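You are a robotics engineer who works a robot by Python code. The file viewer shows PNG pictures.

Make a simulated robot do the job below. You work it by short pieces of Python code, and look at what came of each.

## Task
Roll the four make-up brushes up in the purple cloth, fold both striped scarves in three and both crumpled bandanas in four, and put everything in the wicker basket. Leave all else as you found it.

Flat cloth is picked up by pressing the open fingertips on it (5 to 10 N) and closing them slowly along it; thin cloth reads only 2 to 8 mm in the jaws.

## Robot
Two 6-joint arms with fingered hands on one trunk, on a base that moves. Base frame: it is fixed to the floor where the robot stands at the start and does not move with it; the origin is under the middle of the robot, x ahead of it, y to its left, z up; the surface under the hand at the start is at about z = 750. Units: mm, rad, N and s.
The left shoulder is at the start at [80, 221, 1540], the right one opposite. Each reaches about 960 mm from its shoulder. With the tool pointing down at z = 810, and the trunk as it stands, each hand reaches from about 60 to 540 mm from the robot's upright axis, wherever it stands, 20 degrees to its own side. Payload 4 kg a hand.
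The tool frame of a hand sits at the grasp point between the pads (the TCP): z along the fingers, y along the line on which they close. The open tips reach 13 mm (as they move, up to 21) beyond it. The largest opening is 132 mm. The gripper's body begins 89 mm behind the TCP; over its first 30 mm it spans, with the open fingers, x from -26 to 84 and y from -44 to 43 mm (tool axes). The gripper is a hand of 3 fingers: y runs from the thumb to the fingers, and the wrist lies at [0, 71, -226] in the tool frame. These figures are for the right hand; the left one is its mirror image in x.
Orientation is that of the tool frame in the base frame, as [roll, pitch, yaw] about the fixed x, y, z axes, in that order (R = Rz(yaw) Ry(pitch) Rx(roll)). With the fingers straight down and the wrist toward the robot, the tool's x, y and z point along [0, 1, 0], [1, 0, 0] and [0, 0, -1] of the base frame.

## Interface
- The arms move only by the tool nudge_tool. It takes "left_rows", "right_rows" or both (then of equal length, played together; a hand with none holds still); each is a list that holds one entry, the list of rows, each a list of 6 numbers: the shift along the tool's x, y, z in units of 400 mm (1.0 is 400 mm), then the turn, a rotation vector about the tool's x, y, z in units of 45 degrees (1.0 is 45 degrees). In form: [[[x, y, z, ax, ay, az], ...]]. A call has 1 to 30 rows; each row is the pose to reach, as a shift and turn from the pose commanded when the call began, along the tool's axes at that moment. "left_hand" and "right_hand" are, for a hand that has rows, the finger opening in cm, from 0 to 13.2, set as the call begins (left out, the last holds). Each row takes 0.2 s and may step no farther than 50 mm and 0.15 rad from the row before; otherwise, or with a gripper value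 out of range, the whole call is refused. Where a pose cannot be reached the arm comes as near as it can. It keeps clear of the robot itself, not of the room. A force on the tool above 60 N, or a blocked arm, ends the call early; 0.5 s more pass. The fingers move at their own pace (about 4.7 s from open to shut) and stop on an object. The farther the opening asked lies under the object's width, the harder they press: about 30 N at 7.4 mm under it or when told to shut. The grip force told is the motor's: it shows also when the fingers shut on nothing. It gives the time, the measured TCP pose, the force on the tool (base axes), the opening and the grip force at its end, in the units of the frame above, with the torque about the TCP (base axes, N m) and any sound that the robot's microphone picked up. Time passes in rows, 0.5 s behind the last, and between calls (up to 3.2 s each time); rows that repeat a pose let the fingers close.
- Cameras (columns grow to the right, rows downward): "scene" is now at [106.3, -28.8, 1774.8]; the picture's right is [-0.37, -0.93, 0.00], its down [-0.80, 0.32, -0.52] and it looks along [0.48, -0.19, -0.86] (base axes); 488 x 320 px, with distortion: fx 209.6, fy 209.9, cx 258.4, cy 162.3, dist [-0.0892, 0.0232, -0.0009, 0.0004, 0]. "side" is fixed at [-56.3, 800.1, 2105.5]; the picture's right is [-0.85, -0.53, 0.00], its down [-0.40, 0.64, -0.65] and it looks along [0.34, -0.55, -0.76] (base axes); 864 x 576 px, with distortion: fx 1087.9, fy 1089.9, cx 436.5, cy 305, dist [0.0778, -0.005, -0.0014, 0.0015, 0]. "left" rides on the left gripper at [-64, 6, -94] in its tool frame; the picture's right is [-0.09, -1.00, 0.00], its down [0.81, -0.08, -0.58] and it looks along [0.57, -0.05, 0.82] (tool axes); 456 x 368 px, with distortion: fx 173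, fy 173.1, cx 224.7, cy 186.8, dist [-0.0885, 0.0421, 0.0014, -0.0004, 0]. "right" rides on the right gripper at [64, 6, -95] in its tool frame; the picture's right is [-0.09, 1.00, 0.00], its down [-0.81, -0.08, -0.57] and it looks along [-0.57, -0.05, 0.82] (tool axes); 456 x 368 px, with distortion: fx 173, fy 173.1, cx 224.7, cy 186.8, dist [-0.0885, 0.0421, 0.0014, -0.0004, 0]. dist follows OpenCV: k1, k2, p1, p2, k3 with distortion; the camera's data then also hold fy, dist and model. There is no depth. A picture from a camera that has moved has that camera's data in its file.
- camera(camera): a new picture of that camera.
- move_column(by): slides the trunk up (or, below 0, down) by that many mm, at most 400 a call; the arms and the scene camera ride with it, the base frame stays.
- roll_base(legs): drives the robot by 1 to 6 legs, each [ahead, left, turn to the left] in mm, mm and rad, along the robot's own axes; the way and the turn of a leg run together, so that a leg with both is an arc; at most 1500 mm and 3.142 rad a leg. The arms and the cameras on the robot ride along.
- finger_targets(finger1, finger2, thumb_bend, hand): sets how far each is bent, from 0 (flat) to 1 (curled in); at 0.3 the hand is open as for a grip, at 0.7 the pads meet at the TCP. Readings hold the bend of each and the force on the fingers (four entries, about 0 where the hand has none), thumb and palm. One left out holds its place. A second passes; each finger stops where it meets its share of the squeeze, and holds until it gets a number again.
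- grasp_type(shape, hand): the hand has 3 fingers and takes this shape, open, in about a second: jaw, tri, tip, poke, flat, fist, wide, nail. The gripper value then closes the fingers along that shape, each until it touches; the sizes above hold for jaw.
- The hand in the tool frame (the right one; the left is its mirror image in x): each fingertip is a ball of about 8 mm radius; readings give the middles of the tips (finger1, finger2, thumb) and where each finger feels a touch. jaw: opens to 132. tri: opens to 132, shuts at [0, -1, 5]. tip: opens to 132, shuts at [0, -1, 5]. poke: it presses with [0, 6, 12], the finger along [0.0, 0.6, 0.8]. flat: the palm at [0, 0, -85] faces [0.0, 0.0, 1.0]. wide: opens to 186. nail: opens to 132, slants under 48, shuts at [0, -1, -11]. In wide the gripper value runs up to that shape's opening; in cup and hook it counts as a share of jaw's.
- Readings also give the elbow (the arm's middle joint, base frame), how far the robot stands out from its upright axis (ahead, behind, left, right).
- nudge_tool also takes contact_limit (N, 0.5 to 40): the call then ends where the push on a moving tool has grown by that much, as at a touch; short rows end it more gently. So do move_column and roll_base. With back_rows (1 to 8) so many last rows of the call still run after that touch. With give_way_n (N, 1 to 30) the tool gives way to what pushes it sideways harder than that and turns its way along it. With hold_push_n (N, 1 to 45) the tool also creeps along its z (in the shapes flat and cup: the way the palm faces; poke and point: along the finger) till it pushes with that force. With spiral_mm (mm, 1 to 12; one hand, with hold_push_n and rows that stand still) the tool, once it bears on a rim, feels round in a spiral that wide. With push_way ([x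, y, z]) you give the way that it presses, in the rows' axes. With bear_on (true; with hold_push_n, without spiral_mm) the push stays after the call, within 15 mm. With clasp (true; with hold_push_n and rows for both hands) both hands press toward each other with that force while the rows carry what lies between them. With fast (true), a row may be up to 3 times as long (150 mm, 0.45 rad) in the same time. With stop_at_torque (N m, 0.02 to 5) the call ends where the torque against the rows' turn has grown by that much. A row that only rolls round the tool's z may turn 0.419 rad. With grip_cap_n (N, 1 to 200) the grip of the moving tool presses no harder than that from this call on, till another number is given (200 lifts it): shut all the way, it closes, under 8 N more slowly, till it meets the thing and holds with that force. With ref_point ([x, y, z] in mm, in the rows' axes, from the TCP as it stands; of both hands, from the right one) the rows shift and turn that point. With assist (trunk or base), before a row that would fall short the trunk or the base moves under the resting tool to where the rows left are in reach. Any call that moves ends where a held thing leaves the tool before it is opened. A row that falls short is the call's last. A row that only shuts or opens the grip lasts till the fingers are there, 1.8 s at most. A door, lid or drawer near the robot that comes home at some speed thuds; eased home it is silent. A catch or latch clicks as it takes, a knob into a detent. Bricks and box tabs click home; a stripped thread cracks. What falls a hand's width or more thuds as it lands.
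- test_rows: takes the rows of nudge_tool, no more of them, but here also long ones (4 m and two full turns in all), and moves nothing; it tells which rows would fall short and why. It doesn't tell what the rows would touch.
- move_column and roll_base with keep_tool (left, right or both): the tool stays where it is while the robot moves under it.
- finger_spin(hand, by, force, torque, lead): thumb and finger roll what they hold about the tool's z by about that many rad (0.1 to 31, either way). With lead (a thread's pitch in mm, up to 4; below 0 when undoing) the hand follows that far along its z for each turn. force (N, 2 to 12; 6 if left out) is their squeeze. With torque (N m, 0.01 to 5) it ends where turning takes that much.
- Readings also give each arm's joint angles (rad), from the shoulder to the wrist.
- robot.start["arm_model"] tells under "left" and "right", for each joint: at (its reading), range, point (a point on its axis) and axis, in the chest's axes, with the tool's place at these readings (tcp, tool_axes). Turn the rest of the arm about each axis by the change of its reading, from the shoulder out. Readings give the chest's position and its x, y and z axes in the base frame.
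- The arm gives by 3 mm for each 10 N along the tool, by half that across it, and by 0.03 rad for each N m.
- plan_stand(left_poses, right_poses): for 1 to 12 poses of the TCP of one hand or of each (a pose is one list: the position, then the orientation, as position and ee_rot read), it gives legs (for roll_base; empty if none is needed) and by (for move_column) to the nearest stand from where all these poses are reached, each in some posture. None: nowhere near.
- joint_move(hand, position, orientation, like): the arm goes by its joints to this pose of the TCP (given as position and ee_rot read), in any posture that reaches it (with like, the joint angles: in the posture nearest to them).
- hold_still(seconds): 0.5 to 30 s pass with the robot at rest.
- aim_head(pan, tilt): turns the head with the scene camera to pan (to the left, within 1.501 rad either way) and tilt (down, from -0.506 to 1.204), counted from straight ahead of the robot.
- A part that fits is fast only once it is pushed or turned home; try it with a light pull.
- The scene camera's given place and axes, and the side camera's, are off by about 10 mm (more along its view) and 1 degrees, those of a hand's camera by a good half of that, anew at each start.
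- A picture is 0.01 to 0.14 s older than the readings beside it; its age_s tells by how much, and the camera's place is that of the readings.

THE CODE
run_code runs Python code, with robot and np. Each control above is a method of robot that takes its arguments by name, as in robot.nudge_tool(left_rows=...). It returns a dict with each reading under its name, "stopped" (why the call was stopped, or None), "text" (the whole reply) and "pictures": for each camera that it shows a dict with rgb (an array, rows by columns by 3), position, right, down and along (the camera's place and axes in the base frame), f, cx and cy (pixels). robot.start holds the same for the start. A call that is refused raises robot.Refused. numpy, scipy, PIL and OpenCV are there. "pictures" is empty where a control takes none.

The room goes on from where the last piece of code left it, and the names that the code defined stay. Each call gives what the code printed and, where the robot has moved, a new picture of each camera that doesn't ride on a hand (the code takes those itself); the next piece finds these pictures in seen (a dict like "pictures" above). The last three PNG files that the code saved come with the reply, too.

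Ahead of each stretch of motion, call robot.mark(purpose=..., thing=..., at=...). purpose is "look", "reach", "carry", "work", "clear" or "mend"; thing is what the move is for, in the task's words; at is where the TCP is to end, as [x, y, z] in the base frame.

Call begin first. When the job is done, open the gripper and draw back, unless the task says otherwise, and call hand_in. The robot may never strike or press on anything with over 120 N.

Request:
begin()

```text
The code runs in /workdir/runs/start0.
t: 0.0
left_position: [649.6, 207.2, 983.7]
left_ee_rot: [3.142, 0.0, 1.571]
left_contact_force: [0.0, 0.0, 0.0]
left_torque: [0.0, 0.0, 0.0]
left_grip_width: 131.9
left_grasp_force: 0.1
left_shape: jaw
left_bend: [0.3, 0.3, 0.3]
left_finger forces: [0.0, 0.0, 0.0, 0.0, 0.1, 0.0]
left_fingertips: [[-12.7, 74.9, 5.5], [11.4, 74.0, 4.5], [-0.7, -74.2, 4.4]]
left_joint angles: [-0.021, 0.883, 0.0, 0.445, 0.014, -2.021, 0.023]
left_elbow: [394.0, 214.0, 1331.0]
right_position: [478.6, -355.8, 853.7]
right_ee_rot: [-3.14, 0.0, 1.571]
right_contact_force: [0.0, 0.0, 0.0]
right_torque: [0.0, 0.0, 0.0]
right_grip_width: 131.9
right_grasp_force: 0.1
right_shape: jaw
right_bend: [0.3, 0.3, 0.3]
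right_finger forces: [0.0, 0.0, 0.0, 0.0, 0.0, 0.0]
right_fingertips: [[12.0, 74.1, 5.6], [-12.8, 74.6, 4.9], [-0.2, -75.1, 4.3]]
right_joint angles: [0.281, 0.344, 0.0, 0.986, -0.197, -1.998, -0.3]
right_elbow: [236.0, -266.0, 1199.9]
trunk travel left (down, up): [-793.0, 47.0]
robot x, y, heading: [3.1, 1.5, -0.002]
stands out: [780.0, 290.0, 290.0, 400.0]
chest position: [5.1, -0.6, 1539.9]
chest axes: [[1.0, 0.0, -0.0033], [0.0, 1.0, 0.0004], [0.0033, -0.0004, 1.0]]
head pan, tilt: [-0.38, 1.026]
at 0 s; pictures: scene, side
```

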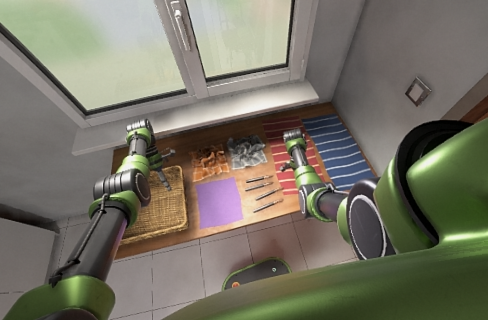

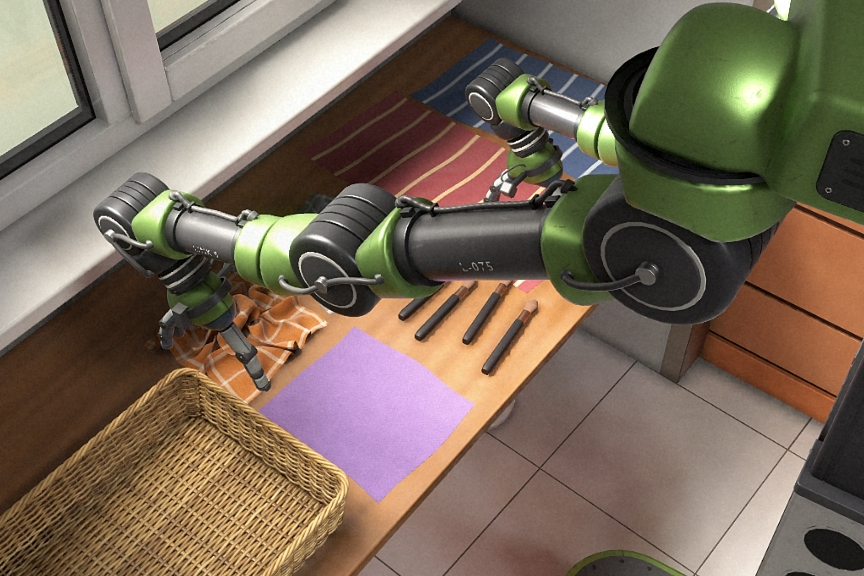

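```python
import numpy as np, cv2, json
from PIL import Image
print(robot.start.keys())
print(json.dumps(robot.start['arm_model'],default=str)[:3000])
P={}
for c in ['scene','side','left','right']:
    r=robot.camera(camera=c)
    P[c]=r['pictures'][c]
    print(c,{k:v for k,v in P[c].items() if k!='rgb'})
def save(p,name,s=2,crop=None):
    im=p['rgb'] if isinstance(p,dict) else p
    if crop: im=im[crop[1]:crop[3],crop[0]:crop[2]]
    im=cv2.resize(np.ascontiguousarray(im),None,fx=s,fy=s,interpolation=cv2.INTER_CUBIC)
    Image.fromarray(im).save(name)
save(P['scene'],'a.png',5,(100,100,400,270))
save(P['left'],'b.png',2);save(P['right'],'c.png',2)
```

```text
dict_keys(['stopped', 'text', 't', 'left_position', 'left_ee_rot', 'left_contact_force', 'left_torque', 'left_grip_width', 'left_grasp_force', 'left_shape', 'left_bend', 'left_finger forces', 'left_fingertips', 'left_joint angles', 'left_elbow', 'right_position', 'right_ee_rot', 'right_contact_force', 'right_torque', 'right_grip_width', 'right_grasp_force', 'right_shape', 'right_bend', 'right_finger forces', 'right_fingertips', 'right_joint angles', 'right_elbow', 'trunk travel left (down, up)', 'robot x, y, heading', 'stands out', 'chest position', 'chest axes', 'head pan, tilt', 'pictures', 'arm_model'])
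{"left": {"at": [-0.02094, 0.88244, 0.0, 0.44436, 0.01466, -2.02127, 0.02251], "range": [[-1.8675, 1.8675], [-1.15192, 2.16421], [0.0, 0.0], [0.03491, 2.56563], [-2.86234, 2.86234], [-2.00713, 2.00713], [-3.00197, 3.00197]], "point": [[74.6, 221.5, 103.9], [74.9, 221.4, 0.3], [162.0, 219.6, -70.9], [389.2, 214.8, -207.6], [486.4, 212.7, -270.5], [712.3, 208.0, -325.9], [667.6, 208.0, -379.9]], "axis": [[-0.0033, 0.0004, 1.0], [-0.0209, -0.9998, 0.0003], [0.0, 0.0, 0.0], [-0.0209, -0.9998, 0.0003], [-0.971, 0.0204, 0.2383], [-0.0174, -0.9997, 0.0146], [0.6375, 0.0001, 0.7704]], "slides": [false, false, false, false, false, false, false], "tcp": [643.1, 208.0, -552.0], "tool_axes": [[0.0001, 1.0, -0.0002], [1.0, -0.0001, 0.0068], [0.0068, -0.0002, -1.0]]}, "right": {"at": [0.28117, 0.34366, 0.0, 0.98611, -0.19652, -1.99893, -0.3002], "range": [[-1.8675, 1.8675], [-1.15192, 2.16421], [0.0, 0.0], [0.03491, 2.56563], [-2.86234, 2.86234], [-2.00713, 2.00713], [-3.00197, 3.00197]], "point": [[74.6, -220.2, 104.1], [74.9, -220.2, 0.5], [111.7, -230.8, -105.3], [231.7, -265.3, -339.3], [325.3, -292.3, -401.9], [542.5, -355.0, -456.7], [497.8, -355.0, -510.6]], "axis": [[0.0033, -0.0004, -1.0], [-0.2775, -0.9607, -0.0005], [0.0, 0.0, 0.0], [-0.2775, -0.9607, -0.0005], [0.9337, -0.2696, -0.2356], [-0.228, -0.9551, 0.1893], [-0.6387, 0.0, -0.7694]], "slides": [false, false, false, false, false, false, false], "tcp": [473.0, -355.1, -682.7], "tool_axes": [[0.0004, 1.0, -0.0004], [1.0, -0.0004, 0.0053], [0.0053, -0.0004, -1.0]]}}
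scene {'position': array([ 106.3,  -28.8, 1774.8]), 'right': array([-3.709e-01, -9.287e-01,  9.000e-04]), 'down': array([-0.7962,  0.3175, -0.5151]), 'along': array([ 0.4781, -0.1917, -0.8571]), 'f': 209.6, 'cx': 258.4, 'cy': 162.3, 'fy': 209.9, 'dist': array([-0.0892,  0.0232, -0.0009,  0.0004,  0.    ]), 'model': 'radial', 'age_s': 0.042}
side {'position': array([ -56.3,  800.1, 2105.5]), 'right': array([-0.8492, -0.5282,  0.    ]), 'down': array([-0.4001,  0.6432, -0.6529]), 'along': array([ 0.3448, -0.5544, -0.7575]), 'f': 1087.9, 'cx': 436.5, 'cy': 305.0, 'fy': 1089.9, 'dist': array([ 0.0778, -0.005 , -0.0014,  0.0015,  0.    ]), 'model': 'radial', 'age_s': 0.102}
left {'position': array([ 656.2,  143.9, 1077.8]), 'right': array([-9.957e-01, -9.290e-02,  3.000e-04]), 'down': array([-0.0759,  0.8143,  0.5754]), 'along': array([-0.0536,  0.573 , -0.8178]), 'f': 173.0, 'cx': 224.7, 'cy': 186.8, 'fy': 173.1, 'dist': array([-0.0885,  0.0421,  0.0014, -0.0004,  0.    ]), 'model': 'radial', 'age_s': 0.051}
right {'position': array([ 484.7, -292.4,  949.1]), 'right': array([ 0.9957, -0.0928, -0.0018]), 'down': array([-0.0749, -0.8147,  0.5749]), 'along': array([-0.0549, -0.5723, -0.8182]), 'f': 173.0, 'cx': 224.7, 'cy': 186.8, 'fy': 173.1, 'dist': array([-0.0885,  0.0421,  0.0014, -0.0004,  0.    ]), 'model': 'radial', 'age_s': 0.037}
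at 0 s; pictures: a.png, b.png, c.png
```

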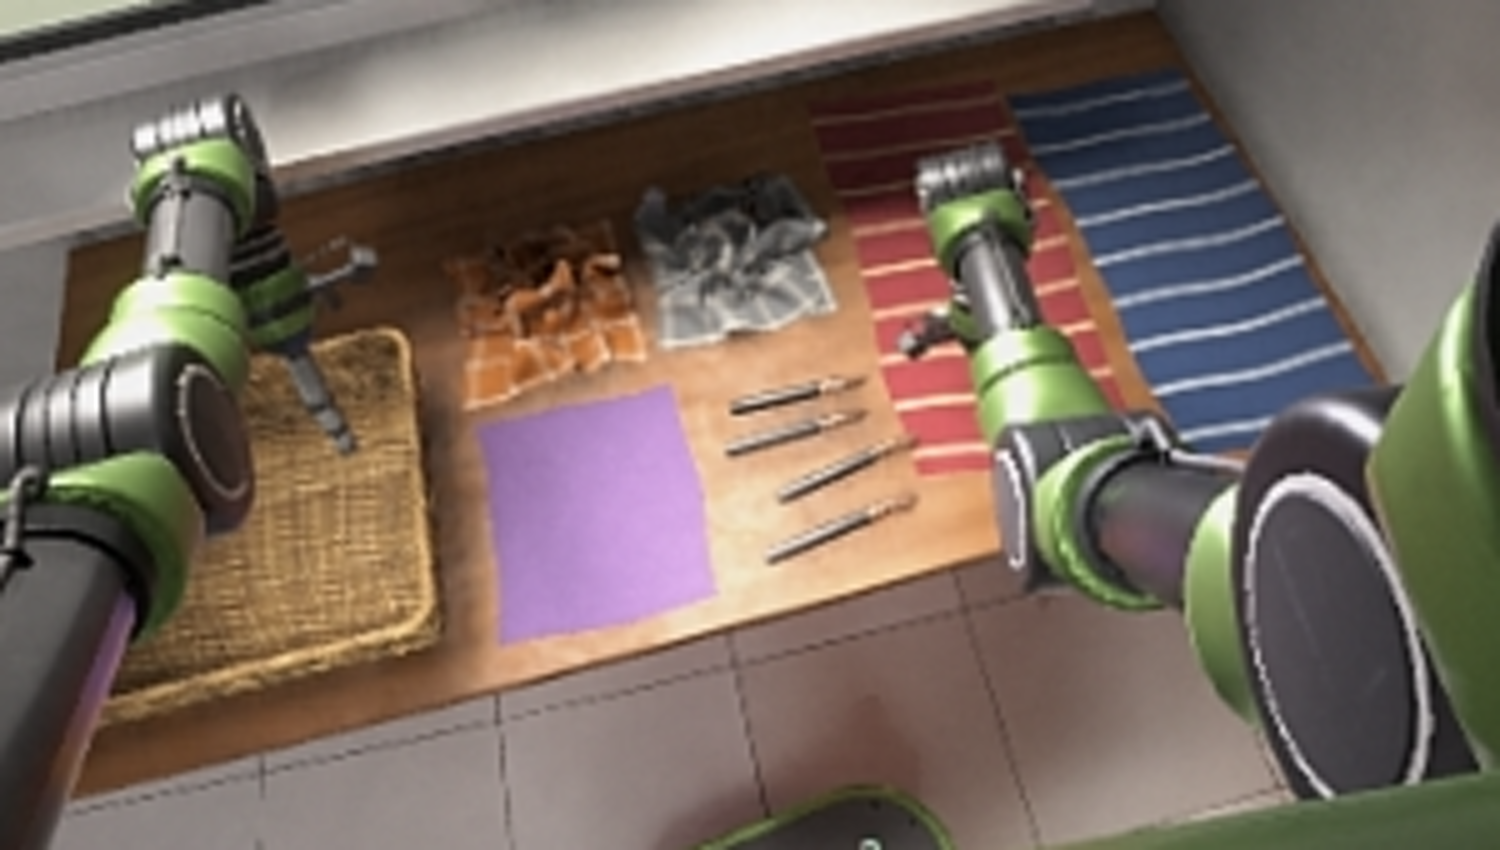

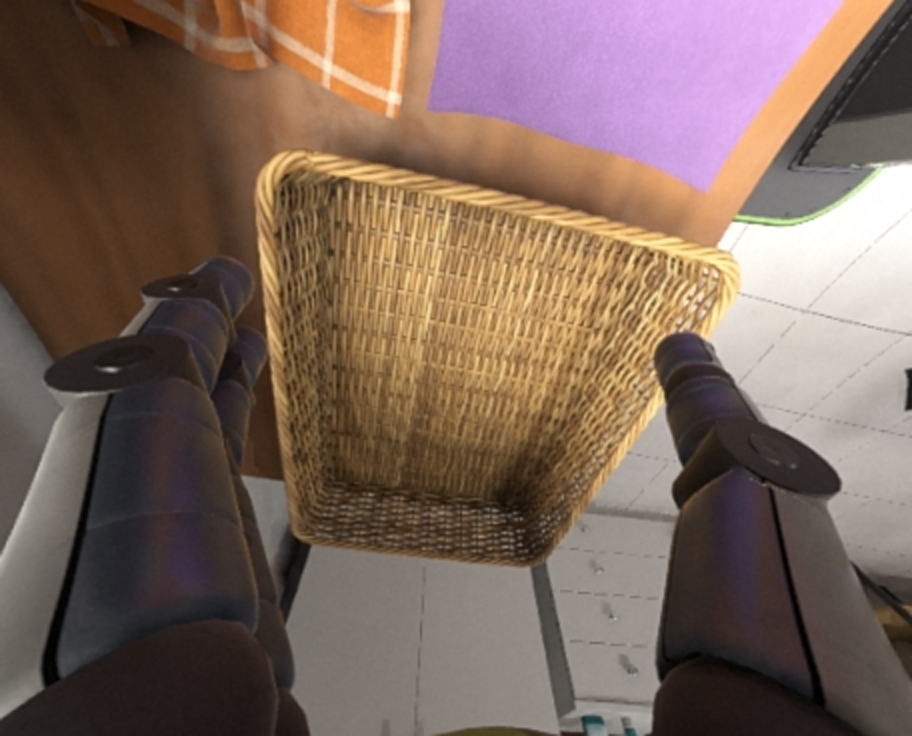

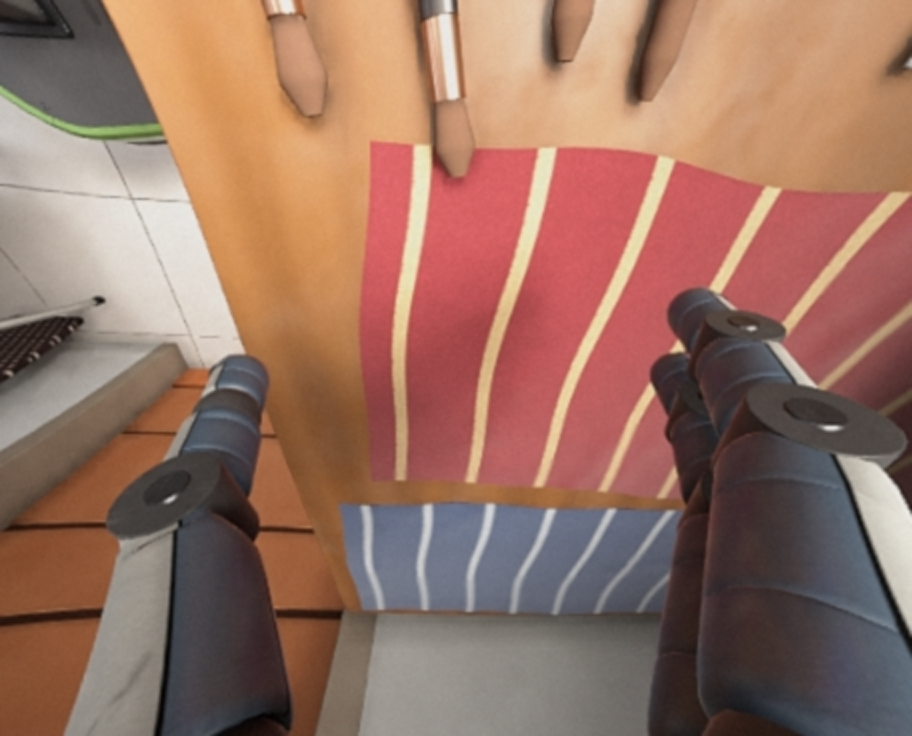

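```python
from scipy.spatial.transform import Rotation as Rot
def KD(p): return np.array([[p['f'],0,p['cx']],[0,p.get('fy',p['f']),p['cy']],[0,0,1.]]), np.array(p.get('dist',np.zeros(5)),float)
def CR(p):
    M=np.array([p['right'],p['down'],p['along']],float)
    u,s,vt=np.linalg.svd(M); return u@vt
def proj(p,X):
    X=np.asarray(X,float).reshape(-1,3)
    c=(X-p['position'])@CR(p).T
    z=np.where(c[:,2]>1e-3,c[:,2],np.nan)
    x=c[:,0]/z;y=c[:,1]/z
    K,D=KD(p); r2=x*x+y*y
    rad=1+D[0]*r2+D[1]*r2*r2+D[4]*r2**3
    xd=x*rad+2*D[2]*x*y+D[3]*(r2+2*x*x); yd=y*rad+D[2]*(r2+2*y*y)+2*D[3]*x*y
    return np.stack([K[0,0]*xd+K[0,2],K[1,1]*yd+K[1,2]],1)
def ray(p,uv):
    K,D=KD(p)
    n=cv2.undistortPointsIter(np.array(uv,float).reshape(-1,1,2),K,D,None,None,(3,100,1e-9)).reshape(-1,2)
    d=np.c_[n,np.ones(len(n))]@CR(p)
    return d/np.linalg.norm(d,axis=1,keepdims=True)
def unp(p,uv,z=750):
    d=ray(p,uv); t=(z-p['position'][2])/d[:,2]
    return p['position']+d*t[:,None]
def tri(obs):
    A=np.zeros((3,3));b=np.zeros(3)
    for p,uv in obs:
        d=ray(p,uv)[0];M=np.eye(3)-np.outer(d,d);A+=M;b+=M@p['position']
    X=np.linalg.solve(A,b)
    return X,[np.round(proj(p,X)[0]-uv,1) for p,uv in obs]
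def ortho(p,xr=(280,950),yr=(-850,650),z=750,s=1.0,grid=50,name=None,pts=None):
    # up = +x , left = +y
    H=int((xr[1]-xr[0])*s);W=int((yr[1]-yr[0])*s)
    xs=xr[1]-(np.arange(H)+.5)/s; ys=yr[1]-(np.arange(W)+.5)/s
    X,Y=np.meshgrid(xs,ys,indexing='ij')
    uv=proj(p,np.stack([X.ravel(),Y.ravel(),np.full(X.size,z)],1))
    uv=np.nan_to_num(uv,nan=-100).clip(-100,3000).astype(np.float32).reshape(H,W,2)
    im=cv2.remap(np.ascontiguousarray(p['rgb']),uv[...,0],uv[...,1],cv2.INTER_CUBIC)
    if grid:
        ov=im.copy()
        for x in range(int(np.ceil(xr[0]/grid))*grid,int(xr[1]),grid):
            v=int((xr[1]-x)*s);cv2.line(ov,(0,v),(W,v),(0,255,255),1)
        for y in range(int(np.ceil(yr[0]/grid))*grid,int(yr[1]),grid):
            u=int((yr[1]-y)*s);cv2.line(ov,(u,0),(u,H),(0,255,255),1)
        im=cv2.addWeighted(im,.75,ov,.25,0)
        for x in range(int(np.ceil(xr[0]/grid))*grid,int(xr[1]),grid):
            cv2.putText(im,str(x),(2,int((xr[1]-x)*s)-2),0,.4,(0,255,0),1)
        for y in range(int(np.ceil(yr[0]/grid))*grid,int(yr[1]),grid):
            cv2.putText(im,str(y),(int((yr[1]-y)*s)+2,12),0,.4,(0,255,0),1)
    if pts is not None:
        for q in pts: cv2.circle(im,(int((yr[1]-q[1])*s),int((xr[1]-q[0])*s)),4,(0,255,0),1)
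    if name: Image.fromarray(im).save(name)
    return im
ortho(P['scene'],name='a.png');ortho(P['side'],name='b.png')
a=ortho(P['left'],yr=(-100,650));b=ortho(P['right'],yr=(-850,-100))
Image.fromarray(np.hstack([a,b])).save('c.png')
```

```text
at 0 s; pictures: a.png, b.png, c.png
```

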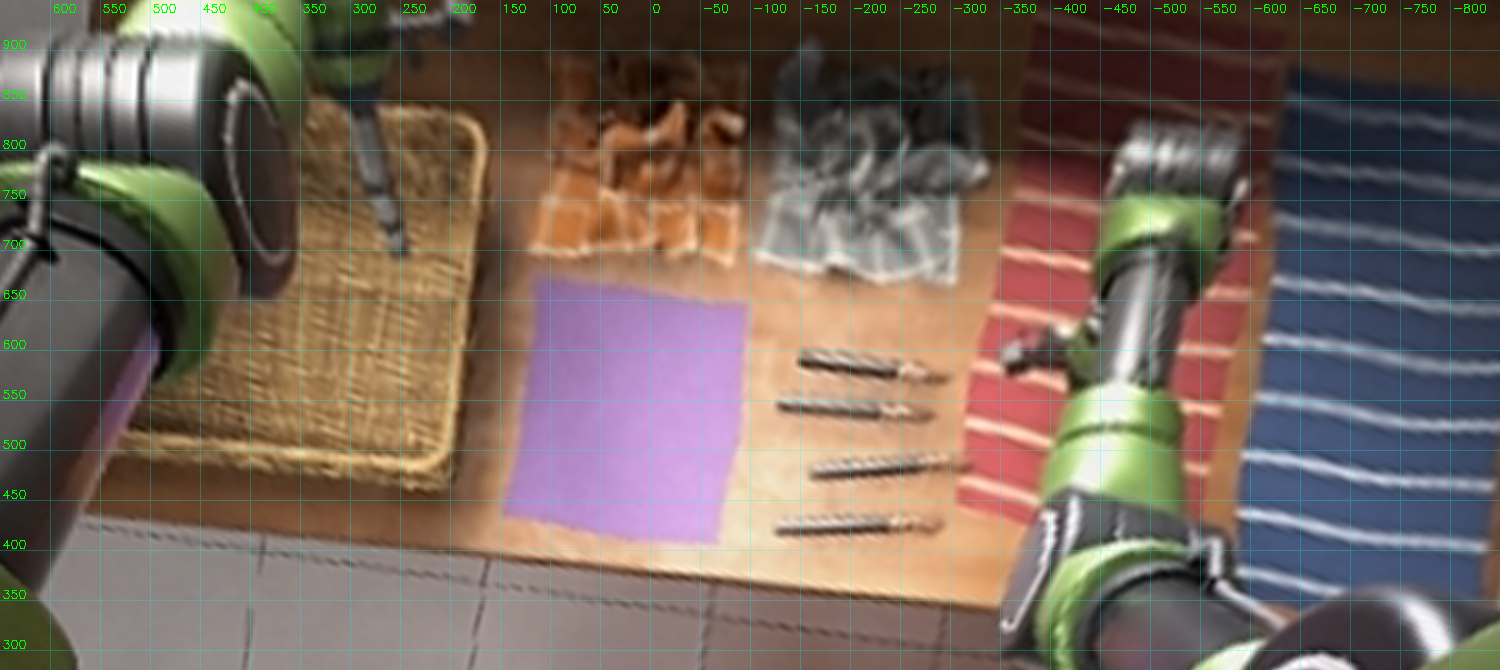

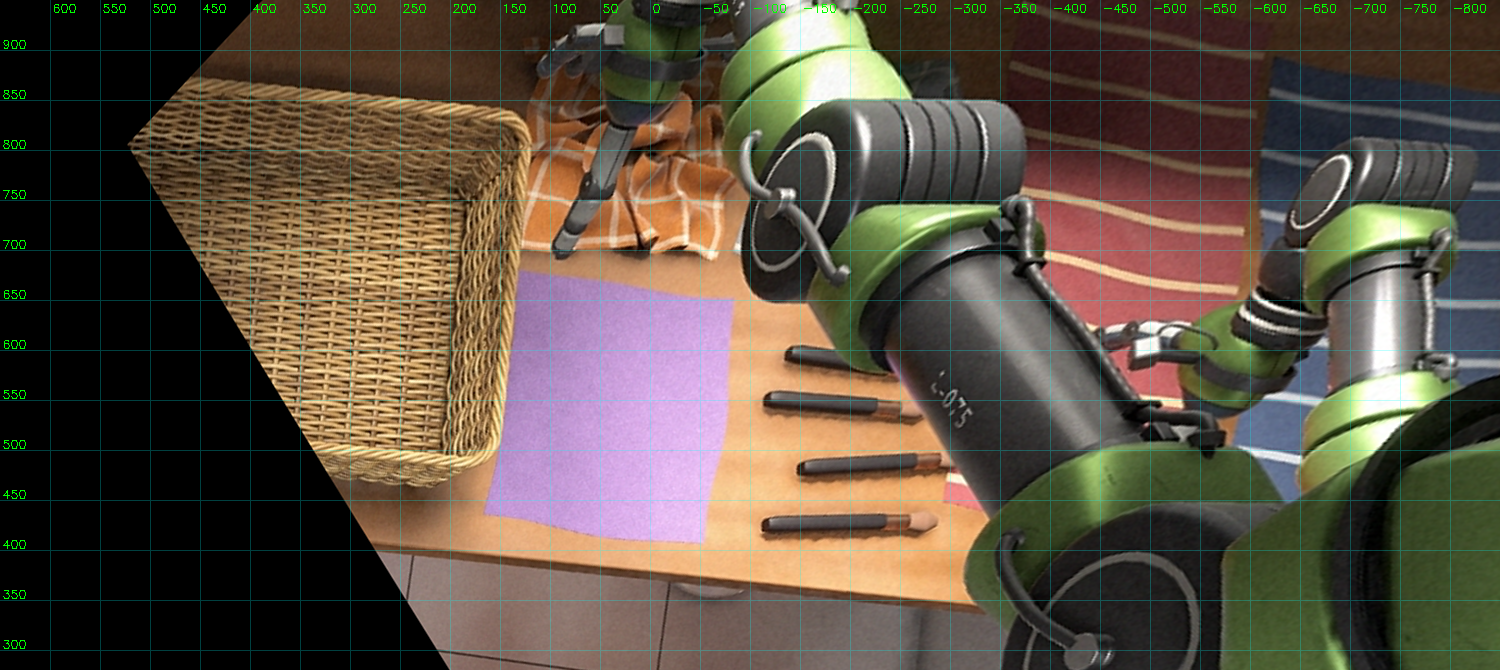

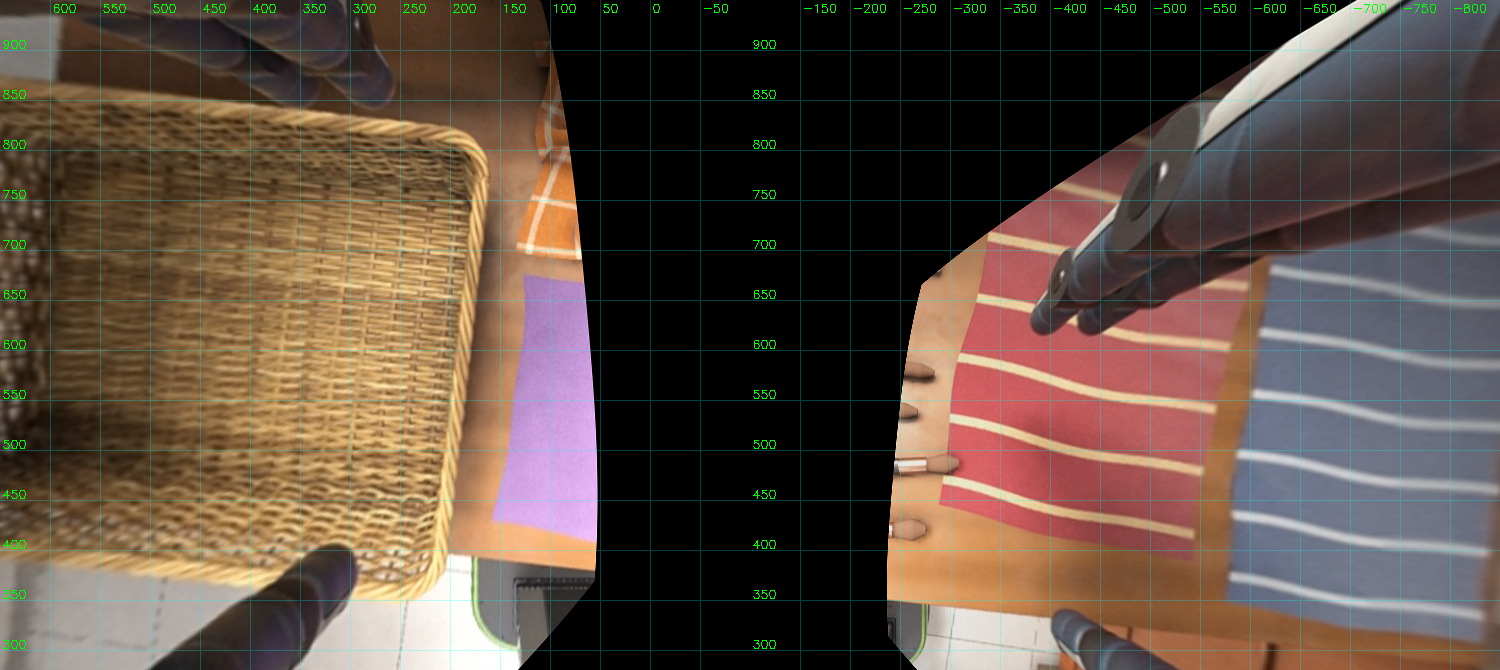

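```python
ortho(P['scene'],xr=(250,1200),yr=(-1000,750),s=.9,name='a.png');ortho(P['side'],xr=(250,1200),yr=(-1000,750),s=.9,name='b.png')
save(P['side'],'c.png',2)
```

```text
at 0 s; pictures: a.png, b.png, c.png
```

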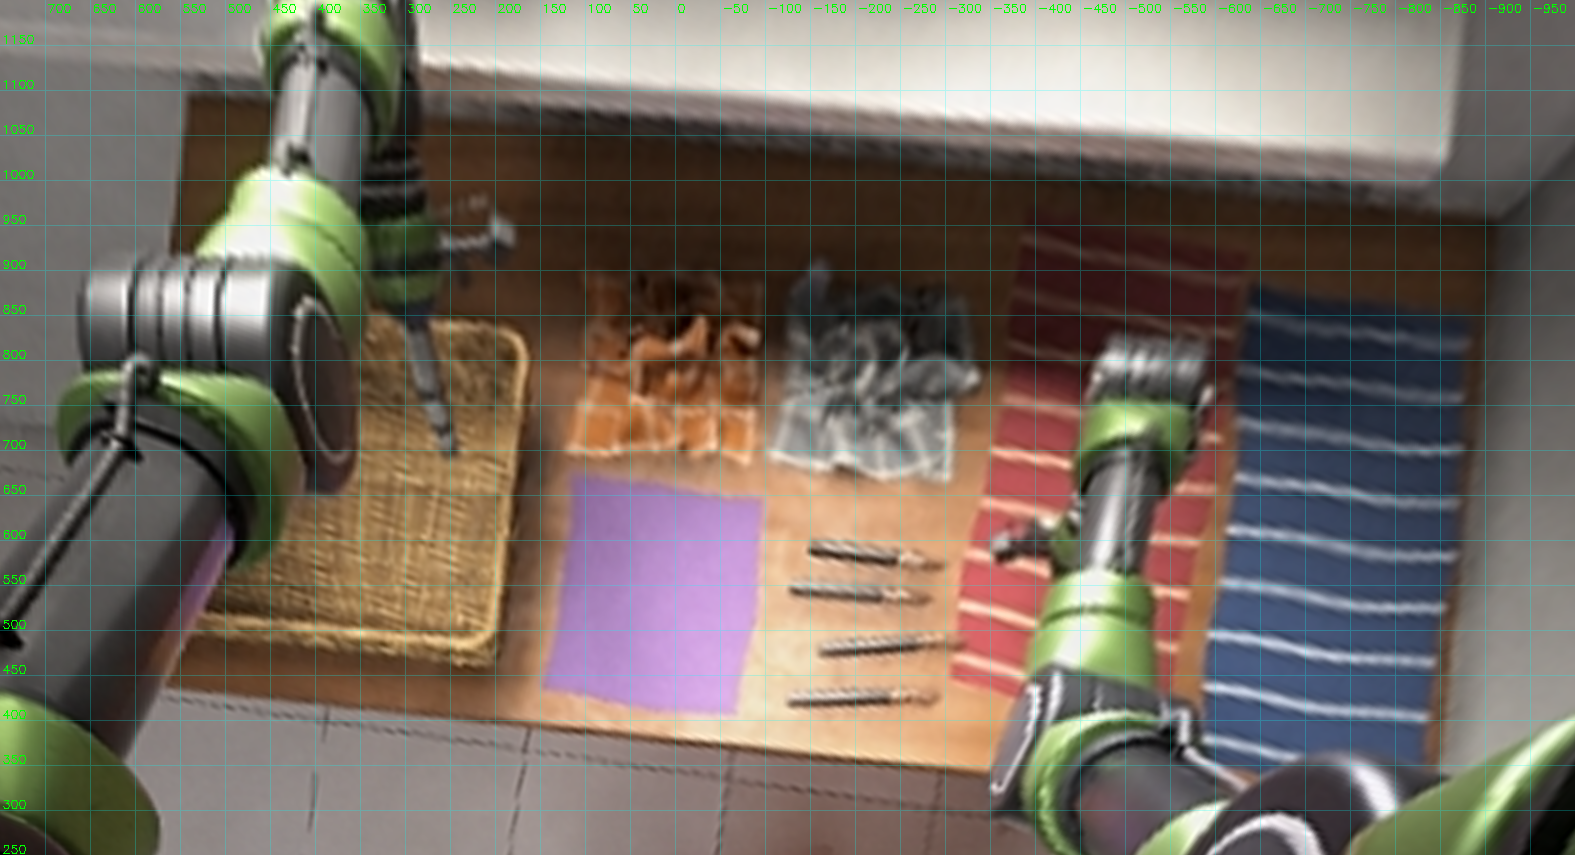

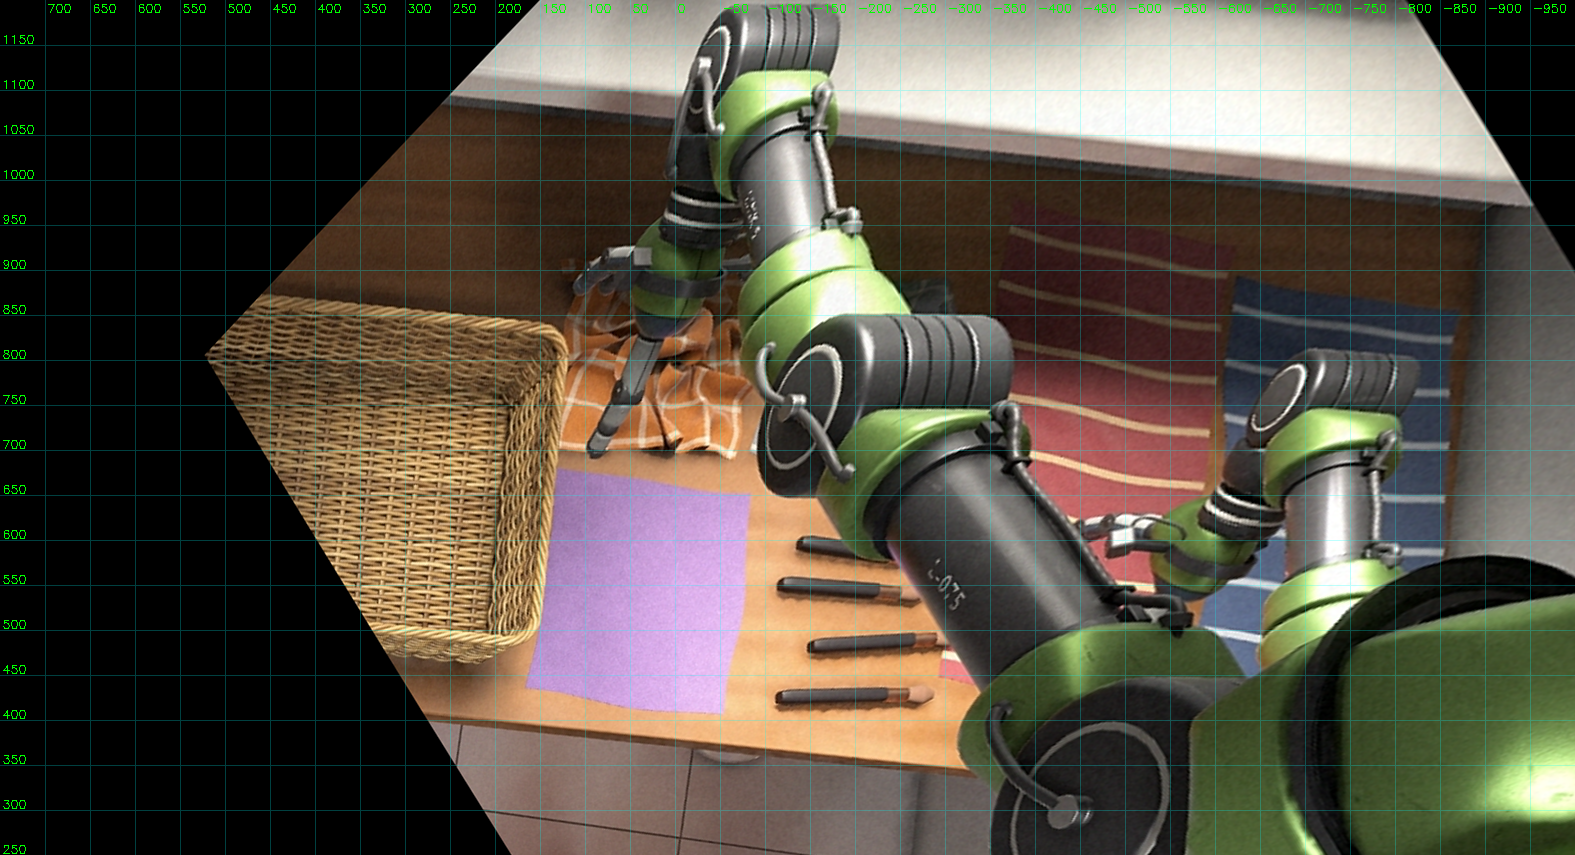

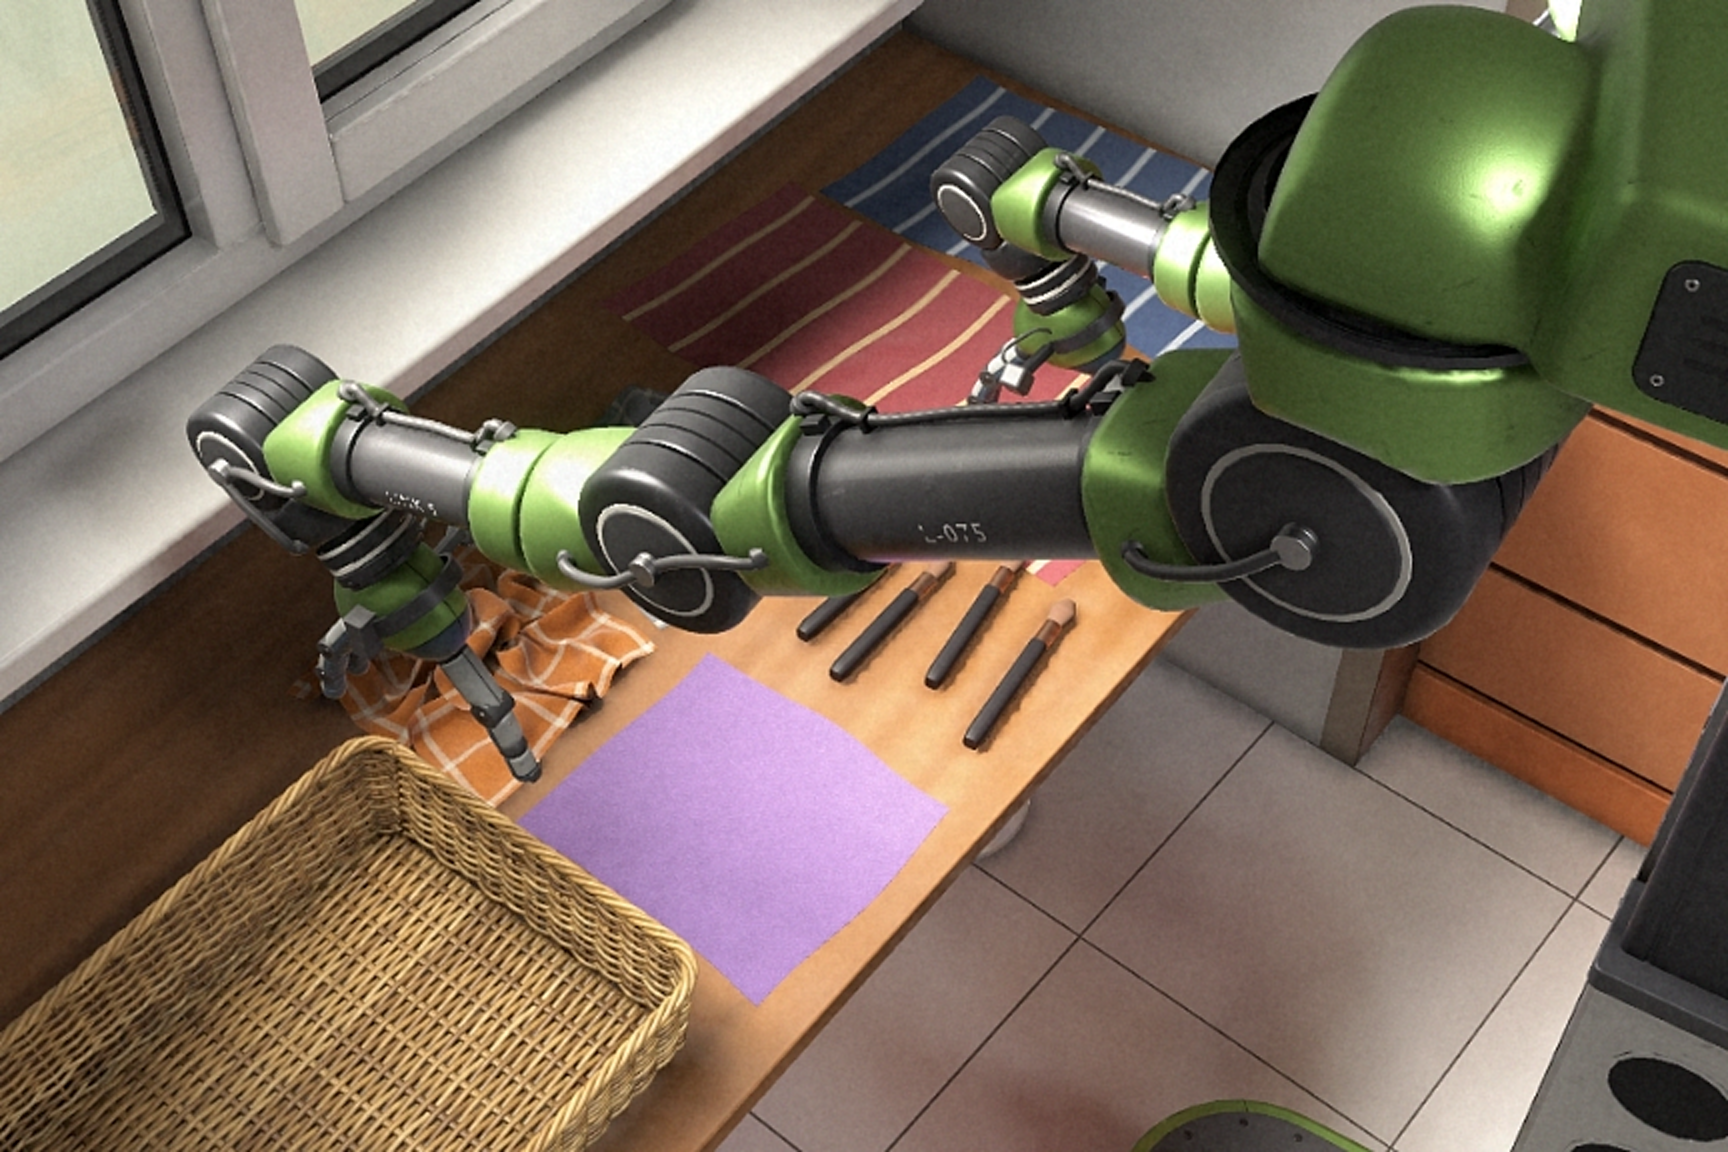

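```python
import time
AM=robot.start['arm_model']
def fk_all(h,q):
    m=AM[h];R=np.eye(3);t=np.zeros(3);pts=[];axs=[]
    for i in range(7):
        a=np.array(m['axis'][i],float);p=np.array(m['point'][i],float)
        pts.append(R@p+t)
        if np.linalg.norm(a)<.5: axs.append(np.zeros(3));continue
        a/=np.linalg.norm(a);axs.append(R@a)
        Ri=Rot.from_rotvec(a*(q[i]-m['at'][i])).as_matrix()
        t=R@(p-Ri@p)+t;R=R@Ri
    T=np.array(m['tool_axes'],float).T;u,s,vt=np.linalg.svd(T);T=u@vt
    return R@np.array(m['tcp'])+t,R@T,np.array(pts),np.array(axs)
IDX=[0,1,3,4,5,6]
def ik(h,pos,R,q0,it=60):
    q=np.array(q0,float);rg=np.array(AM[h]['range'])
    for _ in range(it):
        p,Rc,pts,axs=fk_all(h,q)
        e=np.r_[(pos-p)/300,Rot.from_matrix(R@Rc.T).as_rotvec()]
        if np.linalg.norm(e)<1e-4:break
        J=np.array([np.r_[np.cross(axs[i],p-pts[i])/300,axs[i]] for i in IDX]).T
        dq=np.linalg.solve(J.T@J+1e-3*np.eye(6),J.T@e)
        dq*=min(1,.4/np.abs(dq).max())
        q[IDX]+=dq;q=np.clip(q,rg[:,0],rg[:,1])
    p,Rc,pts,axs=fk_all(h,q)
    return q,np.linalg.norm(pos-p),np.linalg.norm(Rot.from_matrix(R@Rc.T).as_rotvec())
def Rd(yaw,pitch=0,roll=0):
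    # fingers down; yaw = direction (deg, base) from thumb to fingers; pitch>0 tips point toward base +x ; roll>0 tips point toward base +y
    a=np.radians(yaw);y=np.array([np.cos(a),np.sin(a),0]);z=np.array([0,0,-1.]);x=np.cross(y,z)
    return Rot.from_euler('yx',[-pitch,roll],degrees=True).as_matrix()@np.stack([x,y,z],1)
print(Rd(0),Rd(0,30)[:,2],Rd(0,0,30)[:,2])
# sill edges, line triangulation
def uv_from_ortho(p,px,xr,yr,s): return proj(p,[xr[1]-px[1]/s,yr[1]-px[0]/s,750])[0]
def plane(p,a,b):
    d=ray(p,[a,b]);n=np.cross(d[0],d[1]);n/=np.linalg.norm(n);return n,n@p['position']
o=lambda p,px:uv_from_ortho(p,px,(250,1200),(-1000,750),.9)
n1,d1=plane(P['scene'],o(P['scene'],(450,66)),o(P['scene'],(1440,162)))
n2,d2=plane(P['side'],o(P['side'],(470,78)),o(P['side'],(1500,185)))
for y in (200,-400,-800):
    print('sill top edge',y,np.linalg.solve(np.array([n1[[0,2]],n2[[0,2]]]),[d1-n1[1]*y,d2-n2[1]*y]))
# basket rim corner (far right), left cam and side cam
print(tri([(P['left'],(283/2,160/2)),(P['side'],(370/2,745/2)),(P['scene'],(100+398/5,100+333/5))]))
print(tri([(P['left'],(730/2,265/2)),(P['side'],(688/2,975/2)),(P['scene'],(100+428/5,100+622/5))]))
print('floor',unp(P['side'],[(1355/2,765/2),(1322/2,748/2),(1160/2,655/2),(1400/2,715/2),(1670/2,875/2),(1000/2,850/2),(1240/2,1100/2)],0))
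```

```text
[[ 0.  1.  0.]
 [ 1.  0.  0.]
 [ 0.  0. -1.]] [ 0.5        0.        -0.8660254] [ 0.         0.5       -0.8660254]
sill top edge 200 [945.62180795 931.77822931]
sill top edge -400 [823.15859242 998.09604466]
sill top edge -800 [ 741.51644873 1042.30792156]
(array([773.67281785, 162.52740728, 811.91386779]), [array([-5.4, -2.6]), array([3.5, 1.6]), array([-0.7,  0.4])])
(array([452.14064012, 198.28988285, 832.00457216]), [array([-5.7, -1.1]), array([ 8.3, -4. ]), array([-2.3,  0.3])])
floor [[ 282.38637273 -837.81309243    0.        ]
 [ 326.18493554 -840.45153354    0.        ]
 [ 557.54388735 -867.63381526    0.        ]
 [ 266.90930389 -936.82359024    0.        ]
 [ -82.79728783 -882.37028833    0.        ]
 [ 581.74824768 -505.95812237    0.        ]
 [ 207.2250458  -363.04211479    0.        ]]
at 0 s; pictures: none, as the robot has not moved
```

```python
def cam(c,n=1):
    ps=[robot.camera(camera=c)['pictures'][c] for _ in range(n)]
    p=dict(ps[-1]);p['rgb']=np.mean([q['rgb'].astype(float) for q in ps],0).round().astype(np.uint8);return p
t0=time.time()
for c in P: P[c]=cam(c,4)
print(time.time()-t0, robot.camera(camera='left')['text'])
def gam(im,g=.6): return (255*(im/255.)**g).astype(np.uint8)
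save(gam(P['scene']['rgb']),'a.png',10,(50,100,170,190))
save(gam(P['scene']['rgb']),'b.png',10,(250,50,370,140))
save(gam(P['scene']['rgb']),'c.png',3)
```

```text
5.5735602378845215 taken
at 0 s; pictures: a.png, b.png, c.png
```

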